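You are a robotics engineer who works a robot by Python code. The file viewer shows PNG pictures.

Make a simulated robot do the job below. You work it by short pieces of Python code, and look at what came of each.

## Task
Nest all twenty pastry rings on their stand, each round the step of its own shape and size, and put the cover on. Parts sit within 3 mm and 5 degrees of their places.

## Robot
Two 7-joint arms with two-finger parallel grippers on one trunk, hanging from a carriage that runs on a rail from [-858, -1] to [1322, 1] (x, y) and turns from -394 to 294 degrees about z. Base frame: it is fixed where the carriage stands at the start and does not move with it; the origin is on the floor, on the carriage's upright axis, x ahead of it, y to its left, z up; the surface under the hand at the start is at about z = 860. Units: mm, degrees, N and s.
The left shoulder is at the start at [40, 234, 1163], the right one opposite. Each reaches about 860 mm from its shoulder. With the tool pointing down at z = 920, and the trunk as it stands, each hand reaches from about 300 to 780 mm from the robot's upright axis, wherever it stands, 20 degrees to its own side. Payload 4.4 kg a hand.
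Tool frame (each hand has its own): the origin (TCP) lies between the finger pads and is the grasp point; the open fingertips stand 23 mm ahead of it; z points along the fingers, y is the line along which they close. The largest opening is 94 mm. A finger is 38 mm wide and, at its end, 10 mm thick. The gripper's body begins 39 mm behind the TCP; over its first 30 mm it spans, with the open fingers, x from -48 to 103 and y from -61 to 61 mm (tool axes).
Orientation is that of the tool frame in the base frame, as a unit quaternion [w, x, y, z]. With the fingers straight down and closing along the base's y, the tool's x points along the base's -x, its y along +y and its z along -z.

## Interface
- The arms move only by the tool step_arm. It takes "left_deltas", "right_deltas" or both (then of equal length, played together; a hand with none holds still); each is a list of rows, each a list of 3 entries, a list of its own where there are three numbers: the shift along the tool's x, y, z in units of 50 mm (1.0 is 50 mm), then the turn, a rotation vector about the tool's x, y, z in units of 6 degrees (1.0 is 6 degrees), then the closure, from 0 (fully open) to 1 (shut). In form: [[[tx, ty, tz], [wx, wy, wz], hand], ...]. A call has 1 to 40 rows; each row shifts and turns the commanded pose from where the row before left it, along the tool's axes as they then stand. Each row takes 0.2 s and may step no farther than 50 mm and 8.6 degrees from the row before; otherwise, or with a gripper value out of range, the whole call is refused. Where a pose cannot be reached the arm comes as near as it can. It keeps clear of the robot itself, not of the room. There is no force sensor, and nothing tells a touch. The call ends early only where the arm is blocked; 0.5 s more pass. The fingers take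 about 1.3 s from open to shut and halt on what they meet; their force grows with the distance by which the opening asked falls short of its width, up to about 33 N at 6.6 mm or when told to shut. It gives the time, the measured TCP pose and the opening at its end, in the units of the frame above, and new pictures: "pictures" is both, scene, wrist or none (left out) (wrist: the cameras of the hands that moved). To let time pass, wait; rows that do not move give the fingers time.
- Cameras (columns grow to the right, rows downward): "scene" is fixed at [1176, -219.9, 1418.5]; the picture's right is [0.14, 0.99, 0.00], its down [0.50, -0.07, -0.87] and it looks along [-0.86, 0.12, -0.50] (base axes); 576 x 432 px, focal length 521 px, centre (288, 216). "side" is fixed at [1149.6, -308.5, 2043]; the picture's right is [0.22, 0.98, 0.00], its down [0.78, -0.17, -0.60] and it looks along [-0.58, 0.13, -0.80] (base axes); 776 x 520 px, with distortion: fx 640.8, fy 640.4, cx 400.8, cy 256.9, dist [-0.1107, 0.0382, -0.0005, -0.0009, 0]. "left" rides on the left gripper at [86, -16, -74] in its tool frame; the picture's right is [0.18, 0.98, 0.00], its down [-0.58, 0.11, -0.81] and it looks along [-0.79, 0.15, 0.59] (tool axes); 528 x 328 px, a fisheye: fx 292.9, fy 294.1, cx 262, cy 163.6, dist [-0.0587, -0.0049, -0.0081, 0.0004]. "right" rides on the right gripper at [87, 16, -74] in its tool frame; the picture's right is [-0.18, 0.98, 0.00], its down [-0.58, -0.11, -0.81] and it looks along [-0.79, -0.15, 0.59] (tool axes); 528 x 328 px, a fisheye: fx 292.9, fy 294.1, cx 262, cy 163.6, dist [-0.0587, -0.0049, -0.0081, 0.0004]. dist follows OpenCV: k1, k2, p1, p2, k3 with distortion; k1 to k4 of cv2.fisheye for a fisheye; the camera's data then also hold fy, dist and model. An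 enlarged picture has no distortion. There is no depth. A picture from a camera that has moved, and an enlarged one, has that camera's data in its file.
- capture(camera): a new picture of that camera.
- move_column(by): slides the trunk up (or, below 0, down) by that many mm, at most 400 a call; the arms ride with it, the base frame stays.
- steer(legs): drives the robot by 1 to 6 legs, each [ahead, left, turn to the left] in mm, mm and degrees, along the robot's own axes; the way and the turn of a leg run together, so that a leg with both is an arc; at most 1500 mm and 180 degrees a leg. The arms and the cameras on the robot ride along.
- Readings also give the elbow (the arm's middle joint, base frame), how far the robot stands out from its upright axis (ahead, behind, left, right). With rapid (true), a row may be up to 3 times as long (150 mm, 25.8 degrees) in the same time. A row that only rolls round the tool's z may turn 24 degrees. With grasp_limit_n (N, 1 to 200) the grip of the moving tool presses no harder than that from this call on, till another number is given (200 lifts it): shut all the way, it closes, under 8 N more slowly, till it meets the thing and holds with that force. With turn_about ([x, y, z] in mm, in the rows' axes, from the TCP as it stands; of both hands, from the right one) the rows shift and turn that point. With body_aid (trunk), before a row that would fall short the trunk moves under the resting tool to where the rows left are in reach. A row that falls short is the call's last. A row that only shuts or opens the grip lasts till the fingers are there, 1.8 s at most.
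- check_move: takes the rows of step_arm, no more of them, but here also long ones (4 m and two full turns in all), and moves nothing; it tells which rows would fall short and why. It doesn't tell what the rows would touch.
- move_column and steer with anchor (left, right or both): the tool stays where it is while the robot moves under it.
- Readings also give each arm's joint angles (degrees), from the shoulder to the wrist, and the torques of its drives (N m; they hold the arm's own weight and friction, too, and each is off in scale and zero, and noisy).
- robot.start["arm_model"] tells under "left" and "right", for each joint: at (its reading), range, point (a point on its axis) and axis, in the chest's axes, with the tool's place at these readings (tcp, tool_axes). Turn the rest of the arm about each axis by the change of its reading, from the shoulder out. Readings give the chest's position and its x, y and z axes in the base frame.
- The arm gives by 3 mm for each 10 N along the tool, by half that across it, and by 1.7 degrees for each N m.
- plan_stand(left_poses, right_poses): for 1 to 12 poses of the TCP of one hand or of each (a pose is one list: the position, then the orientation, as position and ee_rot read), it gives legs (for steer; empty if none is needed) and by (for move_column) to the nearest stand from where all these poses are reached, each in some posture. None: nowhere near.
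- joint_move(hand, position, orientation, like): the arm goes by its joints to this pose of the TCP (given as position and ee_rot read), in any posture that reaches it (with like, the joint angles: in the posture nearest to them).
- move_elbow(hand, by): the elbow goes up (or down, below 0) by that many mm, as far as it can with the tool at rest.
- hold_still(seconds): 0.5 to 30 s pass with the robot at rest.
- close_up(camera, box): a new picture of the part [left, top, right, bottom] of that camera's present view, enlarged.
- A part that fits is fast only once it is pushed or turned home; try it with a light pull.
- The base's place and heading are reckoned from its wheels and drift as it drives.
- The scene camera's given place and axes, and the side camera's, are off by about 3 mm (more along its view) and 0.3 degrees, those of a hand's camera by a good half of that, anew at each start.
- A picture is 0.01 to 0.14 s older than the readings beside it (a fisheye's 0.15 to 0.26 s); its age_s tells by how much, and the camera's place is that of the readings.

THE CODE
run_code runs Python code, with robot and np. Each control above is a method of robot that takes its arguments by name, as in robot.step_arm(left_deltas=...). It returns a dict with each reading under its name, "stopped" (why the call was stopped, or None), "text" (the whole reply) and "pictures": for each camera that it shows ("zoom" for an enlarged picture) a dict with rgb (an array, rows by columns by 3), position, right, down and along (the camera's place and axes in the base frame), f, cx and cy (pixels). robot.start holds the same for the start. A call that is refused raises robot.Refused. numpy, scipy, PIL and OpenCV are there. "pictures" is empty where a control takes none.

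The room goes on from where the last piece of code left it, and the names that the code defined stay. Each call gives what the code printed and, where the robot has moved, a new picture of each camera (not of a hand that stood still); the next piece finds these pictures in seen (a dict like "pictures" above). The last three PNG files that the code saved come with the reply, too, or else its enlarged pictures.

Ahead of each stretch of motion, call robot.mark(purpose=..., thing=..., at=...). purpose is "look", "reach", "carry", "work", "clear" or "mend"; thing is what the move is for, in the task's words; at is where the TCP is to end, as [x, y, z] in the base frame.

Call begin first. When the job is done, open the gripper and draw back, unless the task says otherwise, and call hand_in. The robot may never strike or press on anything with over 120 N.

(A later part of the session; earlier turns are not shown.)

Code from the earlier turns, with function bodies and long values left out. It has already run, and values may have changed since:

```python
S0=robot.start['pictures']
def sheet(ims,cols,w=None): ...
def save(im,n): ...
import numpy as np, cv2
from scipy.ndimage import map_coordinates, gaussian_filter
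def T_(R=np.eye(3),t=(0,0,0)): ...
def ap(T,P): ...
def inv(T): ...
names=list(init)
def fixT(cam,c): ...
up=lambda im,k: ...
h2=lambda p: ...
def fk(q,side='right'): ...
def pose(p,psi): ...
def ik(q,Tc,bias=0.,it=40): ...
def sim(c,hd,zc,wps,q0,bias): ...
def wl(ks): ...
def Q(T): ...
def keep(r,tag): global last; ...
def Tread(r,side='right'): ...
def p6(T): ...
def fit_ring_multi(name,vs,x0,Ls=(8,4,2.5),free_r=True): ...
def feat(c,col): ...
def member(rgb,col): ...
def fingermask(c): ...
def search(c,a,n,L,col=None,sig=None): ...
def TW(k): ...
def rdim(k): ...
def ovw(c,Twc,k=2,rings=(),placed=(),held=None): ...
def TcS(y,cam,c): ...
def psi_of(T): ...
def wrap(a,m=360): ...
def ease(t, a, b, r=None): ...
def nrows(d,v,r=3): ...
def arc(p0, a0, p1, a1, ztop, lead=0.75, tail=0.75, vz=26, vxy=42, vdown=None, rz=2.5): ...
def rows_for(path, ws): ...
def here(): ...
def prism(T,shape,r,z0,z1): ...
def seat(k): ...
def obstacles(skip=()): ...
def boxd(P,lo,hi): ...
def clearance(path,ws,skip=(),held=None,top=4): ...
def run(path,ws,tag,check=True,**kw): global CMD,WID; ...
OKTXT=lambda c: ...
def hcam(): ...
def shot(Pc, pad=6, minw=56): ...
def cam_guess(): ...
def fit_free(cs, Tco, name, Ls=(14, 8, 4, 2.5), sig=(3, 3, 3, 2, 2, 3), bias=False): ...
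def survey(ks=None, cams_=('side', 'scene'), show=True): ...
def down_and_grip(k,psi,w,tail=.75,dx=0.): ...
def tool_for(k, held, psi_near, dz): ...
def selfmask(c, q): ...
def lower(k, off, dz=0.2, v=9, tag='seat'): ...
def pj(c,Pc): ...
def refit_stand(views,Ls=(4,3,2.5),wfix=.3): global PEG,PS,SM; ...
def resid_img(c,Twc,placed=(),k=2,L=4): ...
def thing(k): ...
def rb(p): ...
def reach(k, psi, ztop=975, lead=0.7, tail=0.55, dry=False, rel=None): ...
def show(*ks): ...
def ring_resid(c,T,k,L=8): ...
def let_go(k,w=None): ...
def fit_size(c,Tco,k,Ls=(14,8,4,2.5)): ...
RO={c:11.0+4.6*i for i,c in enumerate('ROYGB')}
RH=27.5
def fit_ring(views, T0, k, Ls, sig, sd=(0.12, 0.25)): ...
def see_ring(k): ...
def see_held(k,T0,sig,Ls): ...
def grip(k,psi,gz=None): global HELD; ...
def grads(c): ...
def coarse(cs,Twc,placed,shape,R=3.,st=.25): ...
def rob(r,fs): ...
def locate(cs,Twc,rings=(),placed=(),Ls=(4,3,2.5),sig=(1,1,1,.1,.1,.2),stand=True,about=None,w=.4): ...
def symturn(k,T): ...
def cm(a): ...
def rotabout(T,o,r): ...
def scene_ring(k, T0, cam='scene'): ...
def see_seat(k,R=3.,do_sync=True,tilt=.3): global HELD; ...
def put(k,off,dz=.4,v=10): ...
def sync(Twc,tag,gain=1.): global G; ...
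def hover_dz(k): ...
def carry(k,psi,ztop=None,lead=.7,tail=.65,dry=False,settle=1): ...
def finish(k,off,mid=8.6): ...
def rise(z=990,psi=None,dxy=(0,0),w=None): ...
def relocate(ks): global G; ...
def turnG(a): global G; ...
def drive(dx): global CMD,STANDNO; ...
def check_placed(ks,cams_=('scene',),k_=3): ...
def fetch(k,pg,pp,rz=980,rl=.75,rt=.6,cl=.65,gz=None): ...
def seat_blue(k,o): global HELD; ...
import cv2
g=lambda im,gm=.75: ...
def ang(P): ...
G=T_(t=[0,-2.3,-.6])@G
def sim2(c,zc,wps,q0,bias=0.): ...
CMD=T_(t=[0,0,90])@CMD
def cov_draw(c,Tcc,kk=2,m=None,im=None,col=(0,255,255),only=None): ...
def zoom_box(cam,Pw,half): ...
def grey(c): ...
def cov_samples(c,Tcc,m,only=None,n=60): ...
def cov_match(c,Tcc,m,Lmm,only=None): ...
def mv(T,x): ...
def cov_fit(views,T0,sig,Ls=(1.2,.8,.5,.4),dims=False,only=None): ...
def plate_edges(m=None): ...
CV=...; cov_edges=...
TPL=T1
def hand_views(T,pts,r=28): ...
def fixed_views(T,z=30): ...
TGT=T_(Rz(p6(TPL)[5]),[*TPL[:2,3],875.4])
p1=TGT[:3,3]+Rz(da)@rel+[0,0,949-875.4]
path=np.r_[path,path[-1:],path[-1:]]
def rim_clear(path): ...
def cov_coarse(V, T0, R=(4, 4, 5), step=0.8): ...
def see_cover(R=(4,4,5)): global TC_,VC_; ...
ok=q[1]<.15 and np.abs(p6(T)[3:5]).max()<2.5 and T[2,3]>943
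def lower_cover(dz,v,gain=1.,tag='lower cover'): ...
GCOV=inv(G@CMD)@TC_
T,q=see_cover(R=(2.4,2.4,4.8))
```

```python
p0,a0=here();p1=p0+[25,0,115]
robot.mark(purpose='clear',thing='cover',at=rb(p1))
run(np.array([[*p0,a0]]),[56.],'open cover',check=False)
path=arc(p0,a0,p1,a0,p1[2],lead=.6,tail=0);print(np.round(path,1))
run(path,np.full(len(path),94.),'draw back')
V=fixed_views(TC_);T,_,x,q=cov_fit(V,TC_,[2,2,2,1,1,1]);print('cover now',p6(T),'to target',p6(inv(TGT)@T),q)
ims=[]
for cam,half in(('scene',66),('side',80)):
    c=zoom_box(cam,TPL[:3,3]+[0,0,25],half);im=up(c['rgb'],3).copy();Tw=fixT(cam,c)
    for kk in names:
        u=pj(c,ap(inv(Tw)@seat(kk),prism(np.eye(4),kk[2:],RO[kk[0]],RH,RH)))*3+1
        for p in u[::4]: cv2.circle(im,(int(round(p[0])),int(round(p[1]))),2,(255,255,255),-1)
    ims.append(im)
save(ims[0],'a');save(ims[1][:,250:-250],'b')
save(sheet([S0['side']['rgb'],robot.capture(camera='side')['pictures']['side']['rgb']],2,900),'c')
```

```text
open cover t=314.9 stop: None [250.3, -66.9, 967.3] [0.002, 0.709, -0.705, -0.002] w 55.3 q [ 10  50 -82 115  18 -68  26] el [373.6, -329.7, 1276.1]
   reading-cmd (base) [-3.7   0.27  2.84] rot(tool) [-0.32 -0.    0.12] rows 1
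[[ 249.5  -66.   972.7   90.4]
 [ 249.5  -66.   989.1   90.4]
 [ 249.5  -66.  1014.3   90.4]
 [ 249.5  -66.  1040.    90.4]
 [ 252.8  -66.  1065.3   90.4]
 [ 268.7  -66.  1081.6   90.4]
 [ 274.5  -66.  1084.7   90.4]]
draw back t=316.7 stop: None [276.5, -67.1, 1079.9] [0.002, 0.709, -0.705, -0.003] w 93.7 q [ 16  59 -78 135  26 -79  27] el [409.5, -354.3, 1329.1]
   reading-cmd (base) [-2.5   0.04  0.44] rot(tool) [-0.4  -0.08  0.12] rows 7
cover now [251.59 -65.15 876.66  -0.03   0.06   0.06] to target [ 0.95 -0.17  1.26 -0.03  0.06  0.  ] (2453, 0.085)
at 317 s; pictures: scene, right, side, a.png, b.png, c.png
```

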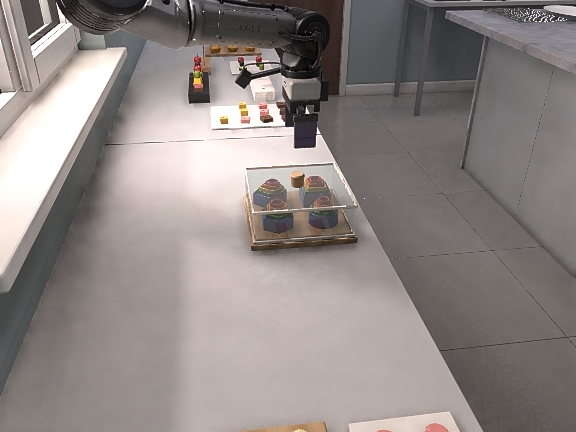

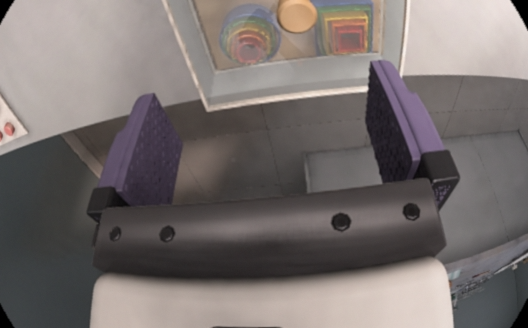

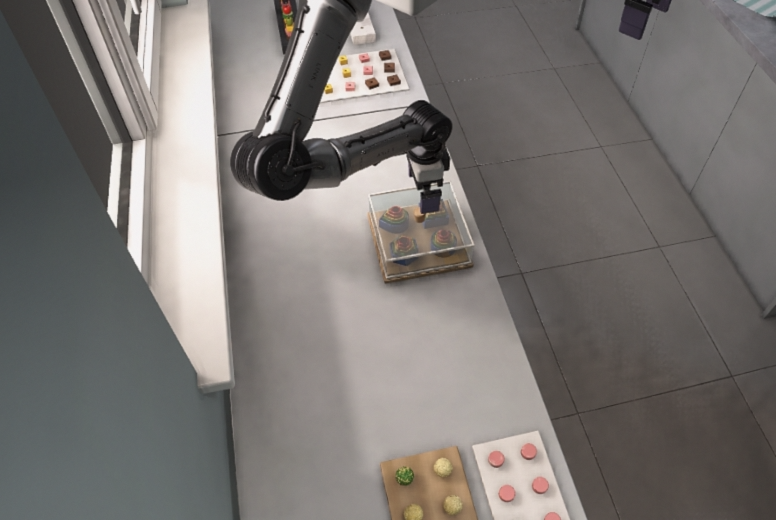

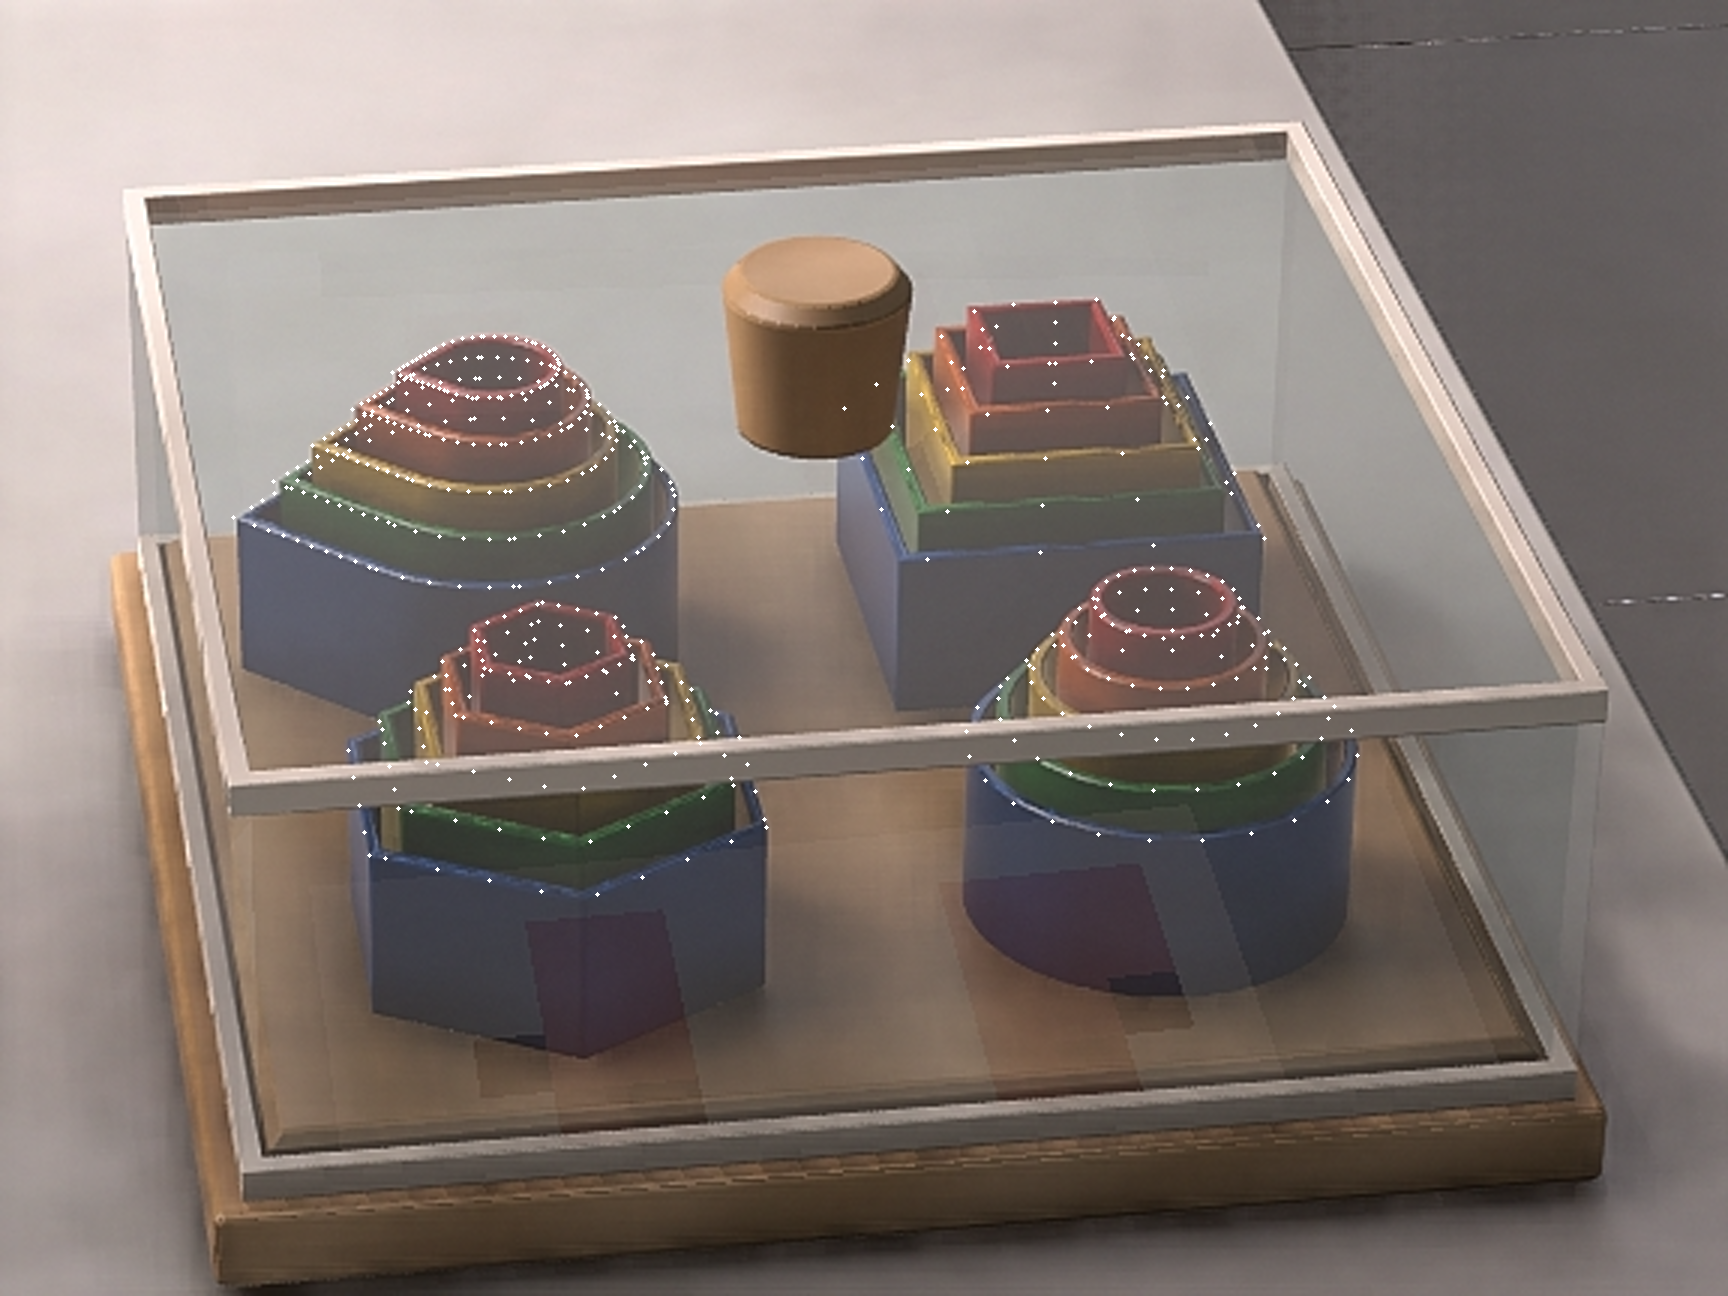

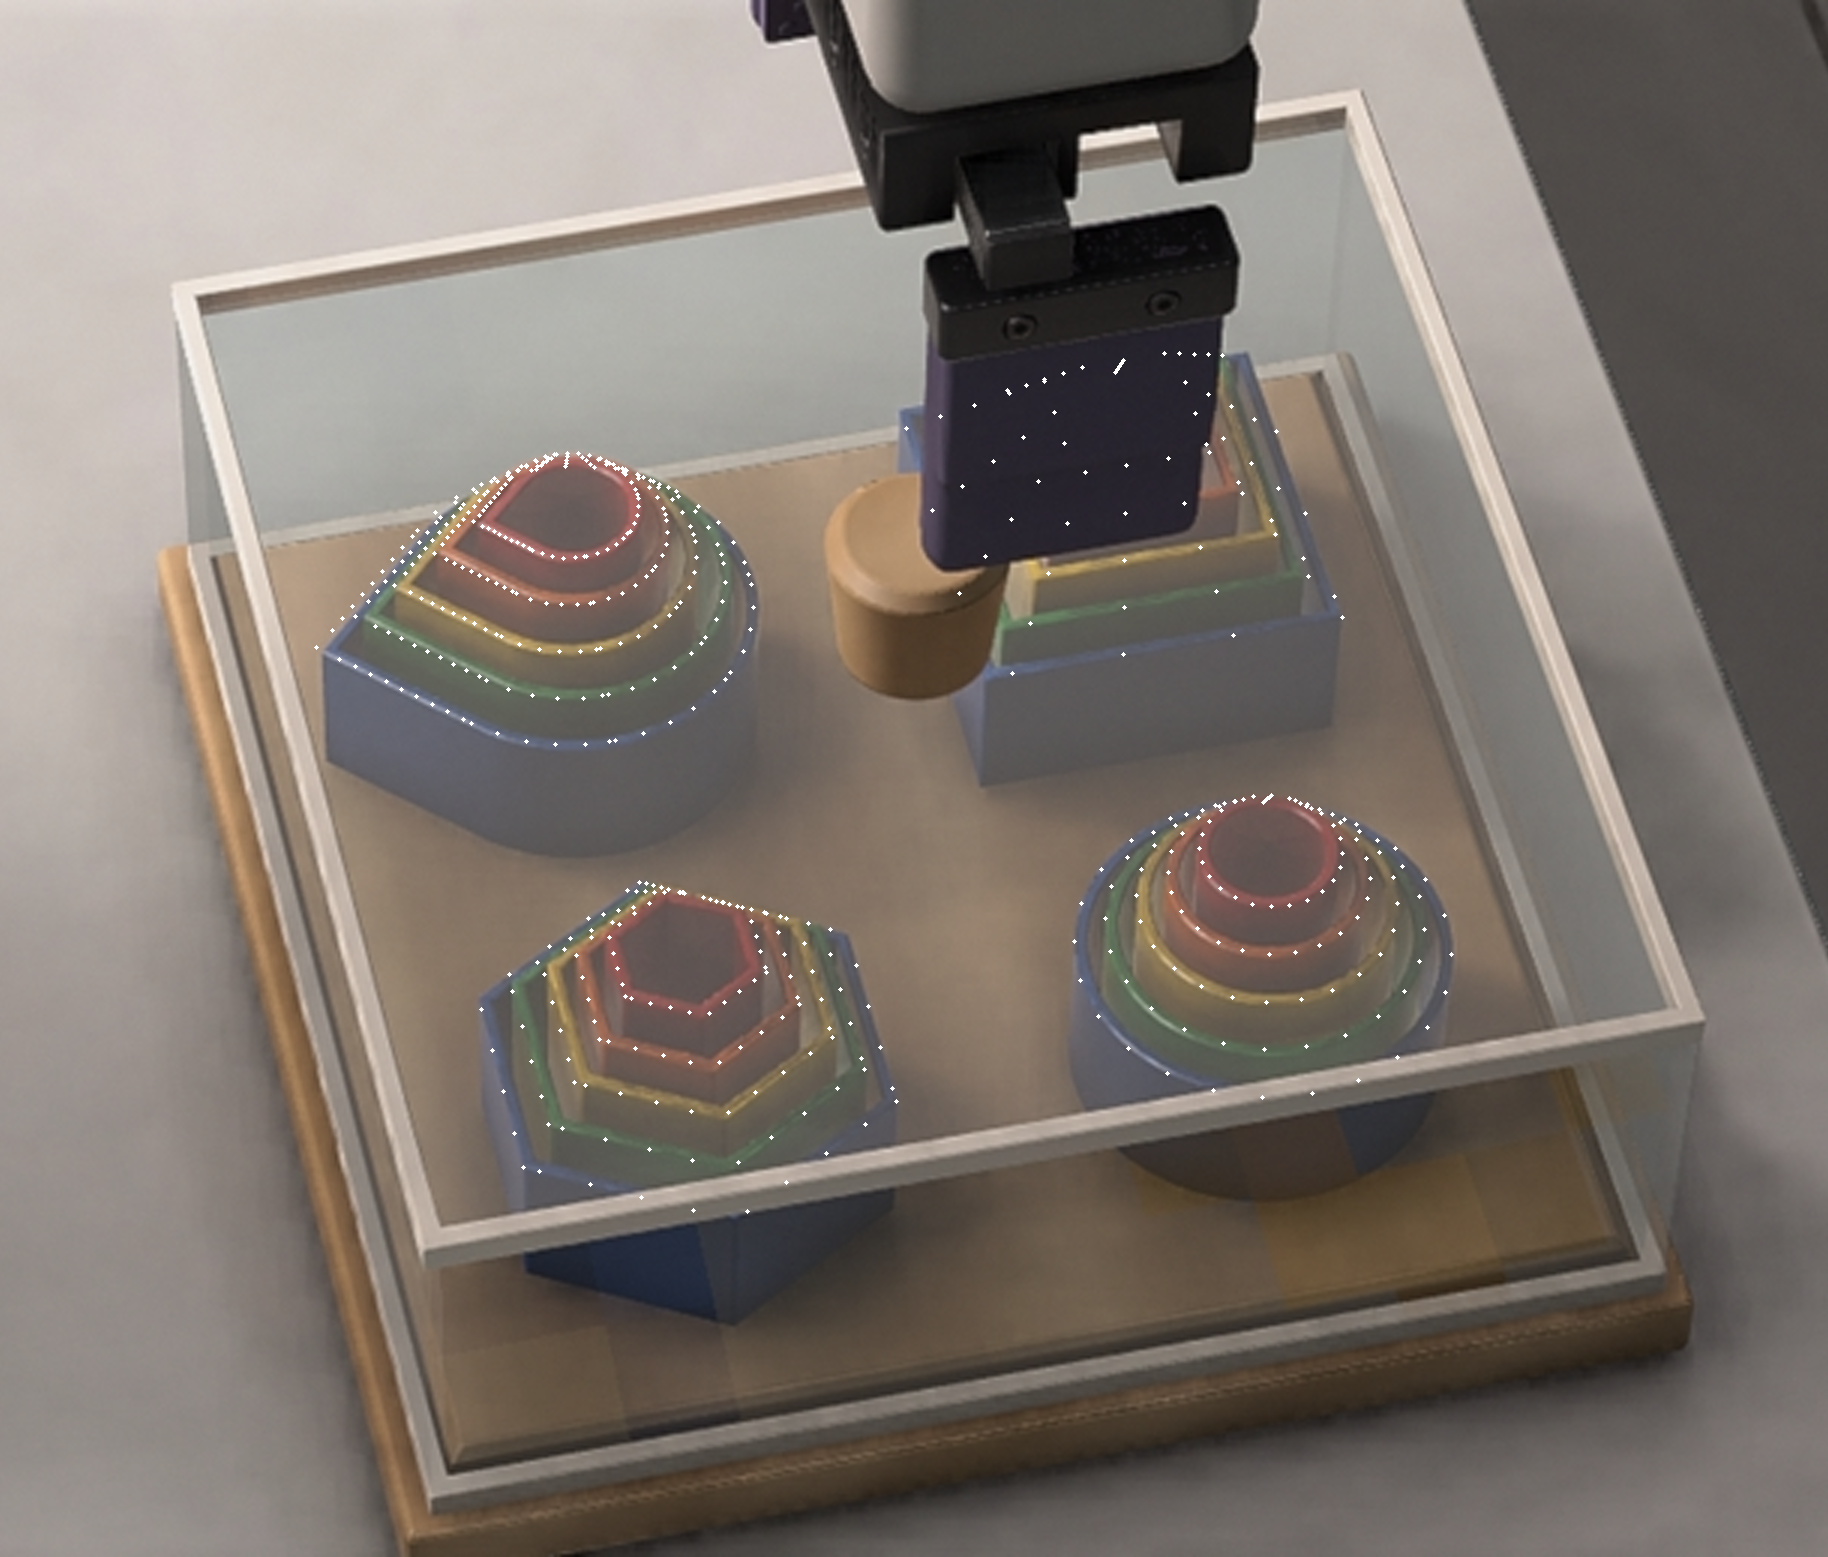

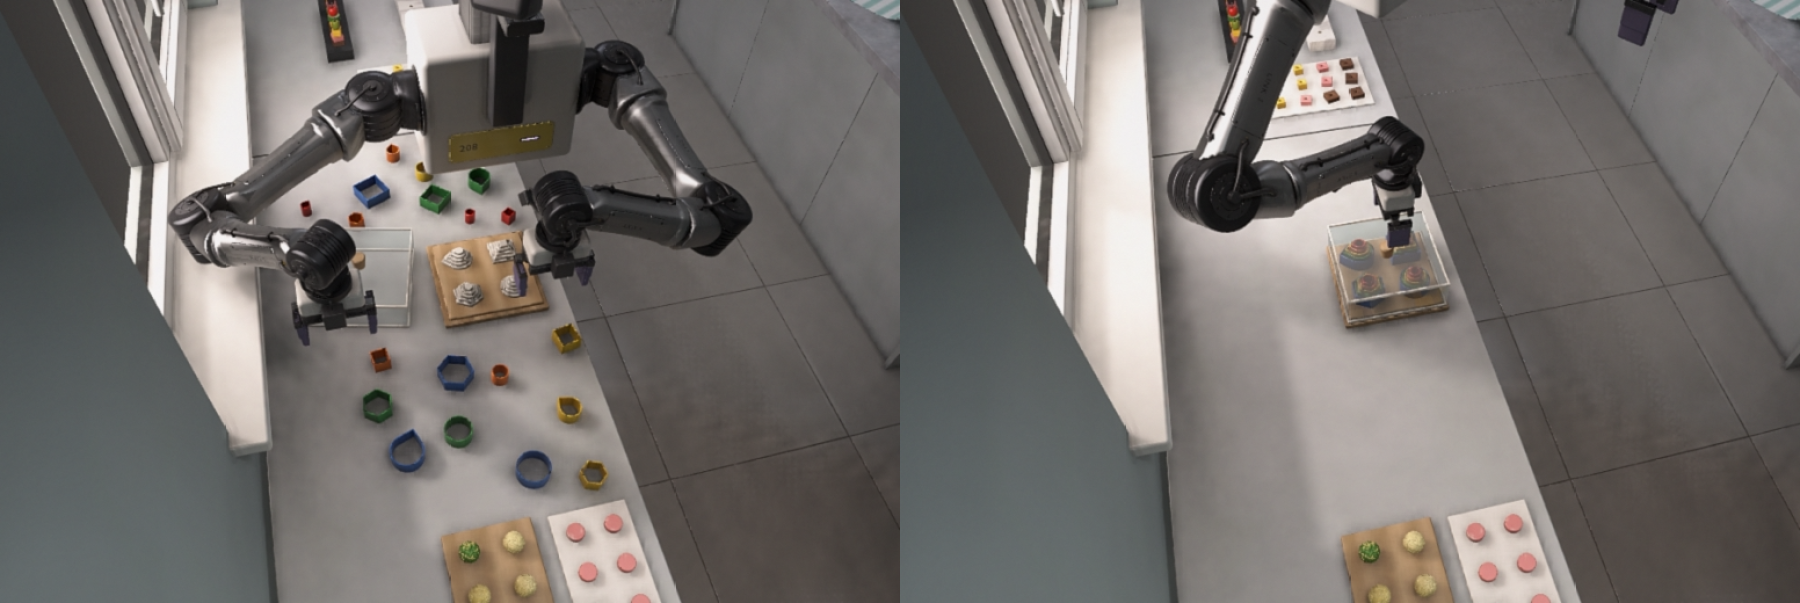

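Request:
hand_in()

```text
Handed in.
```

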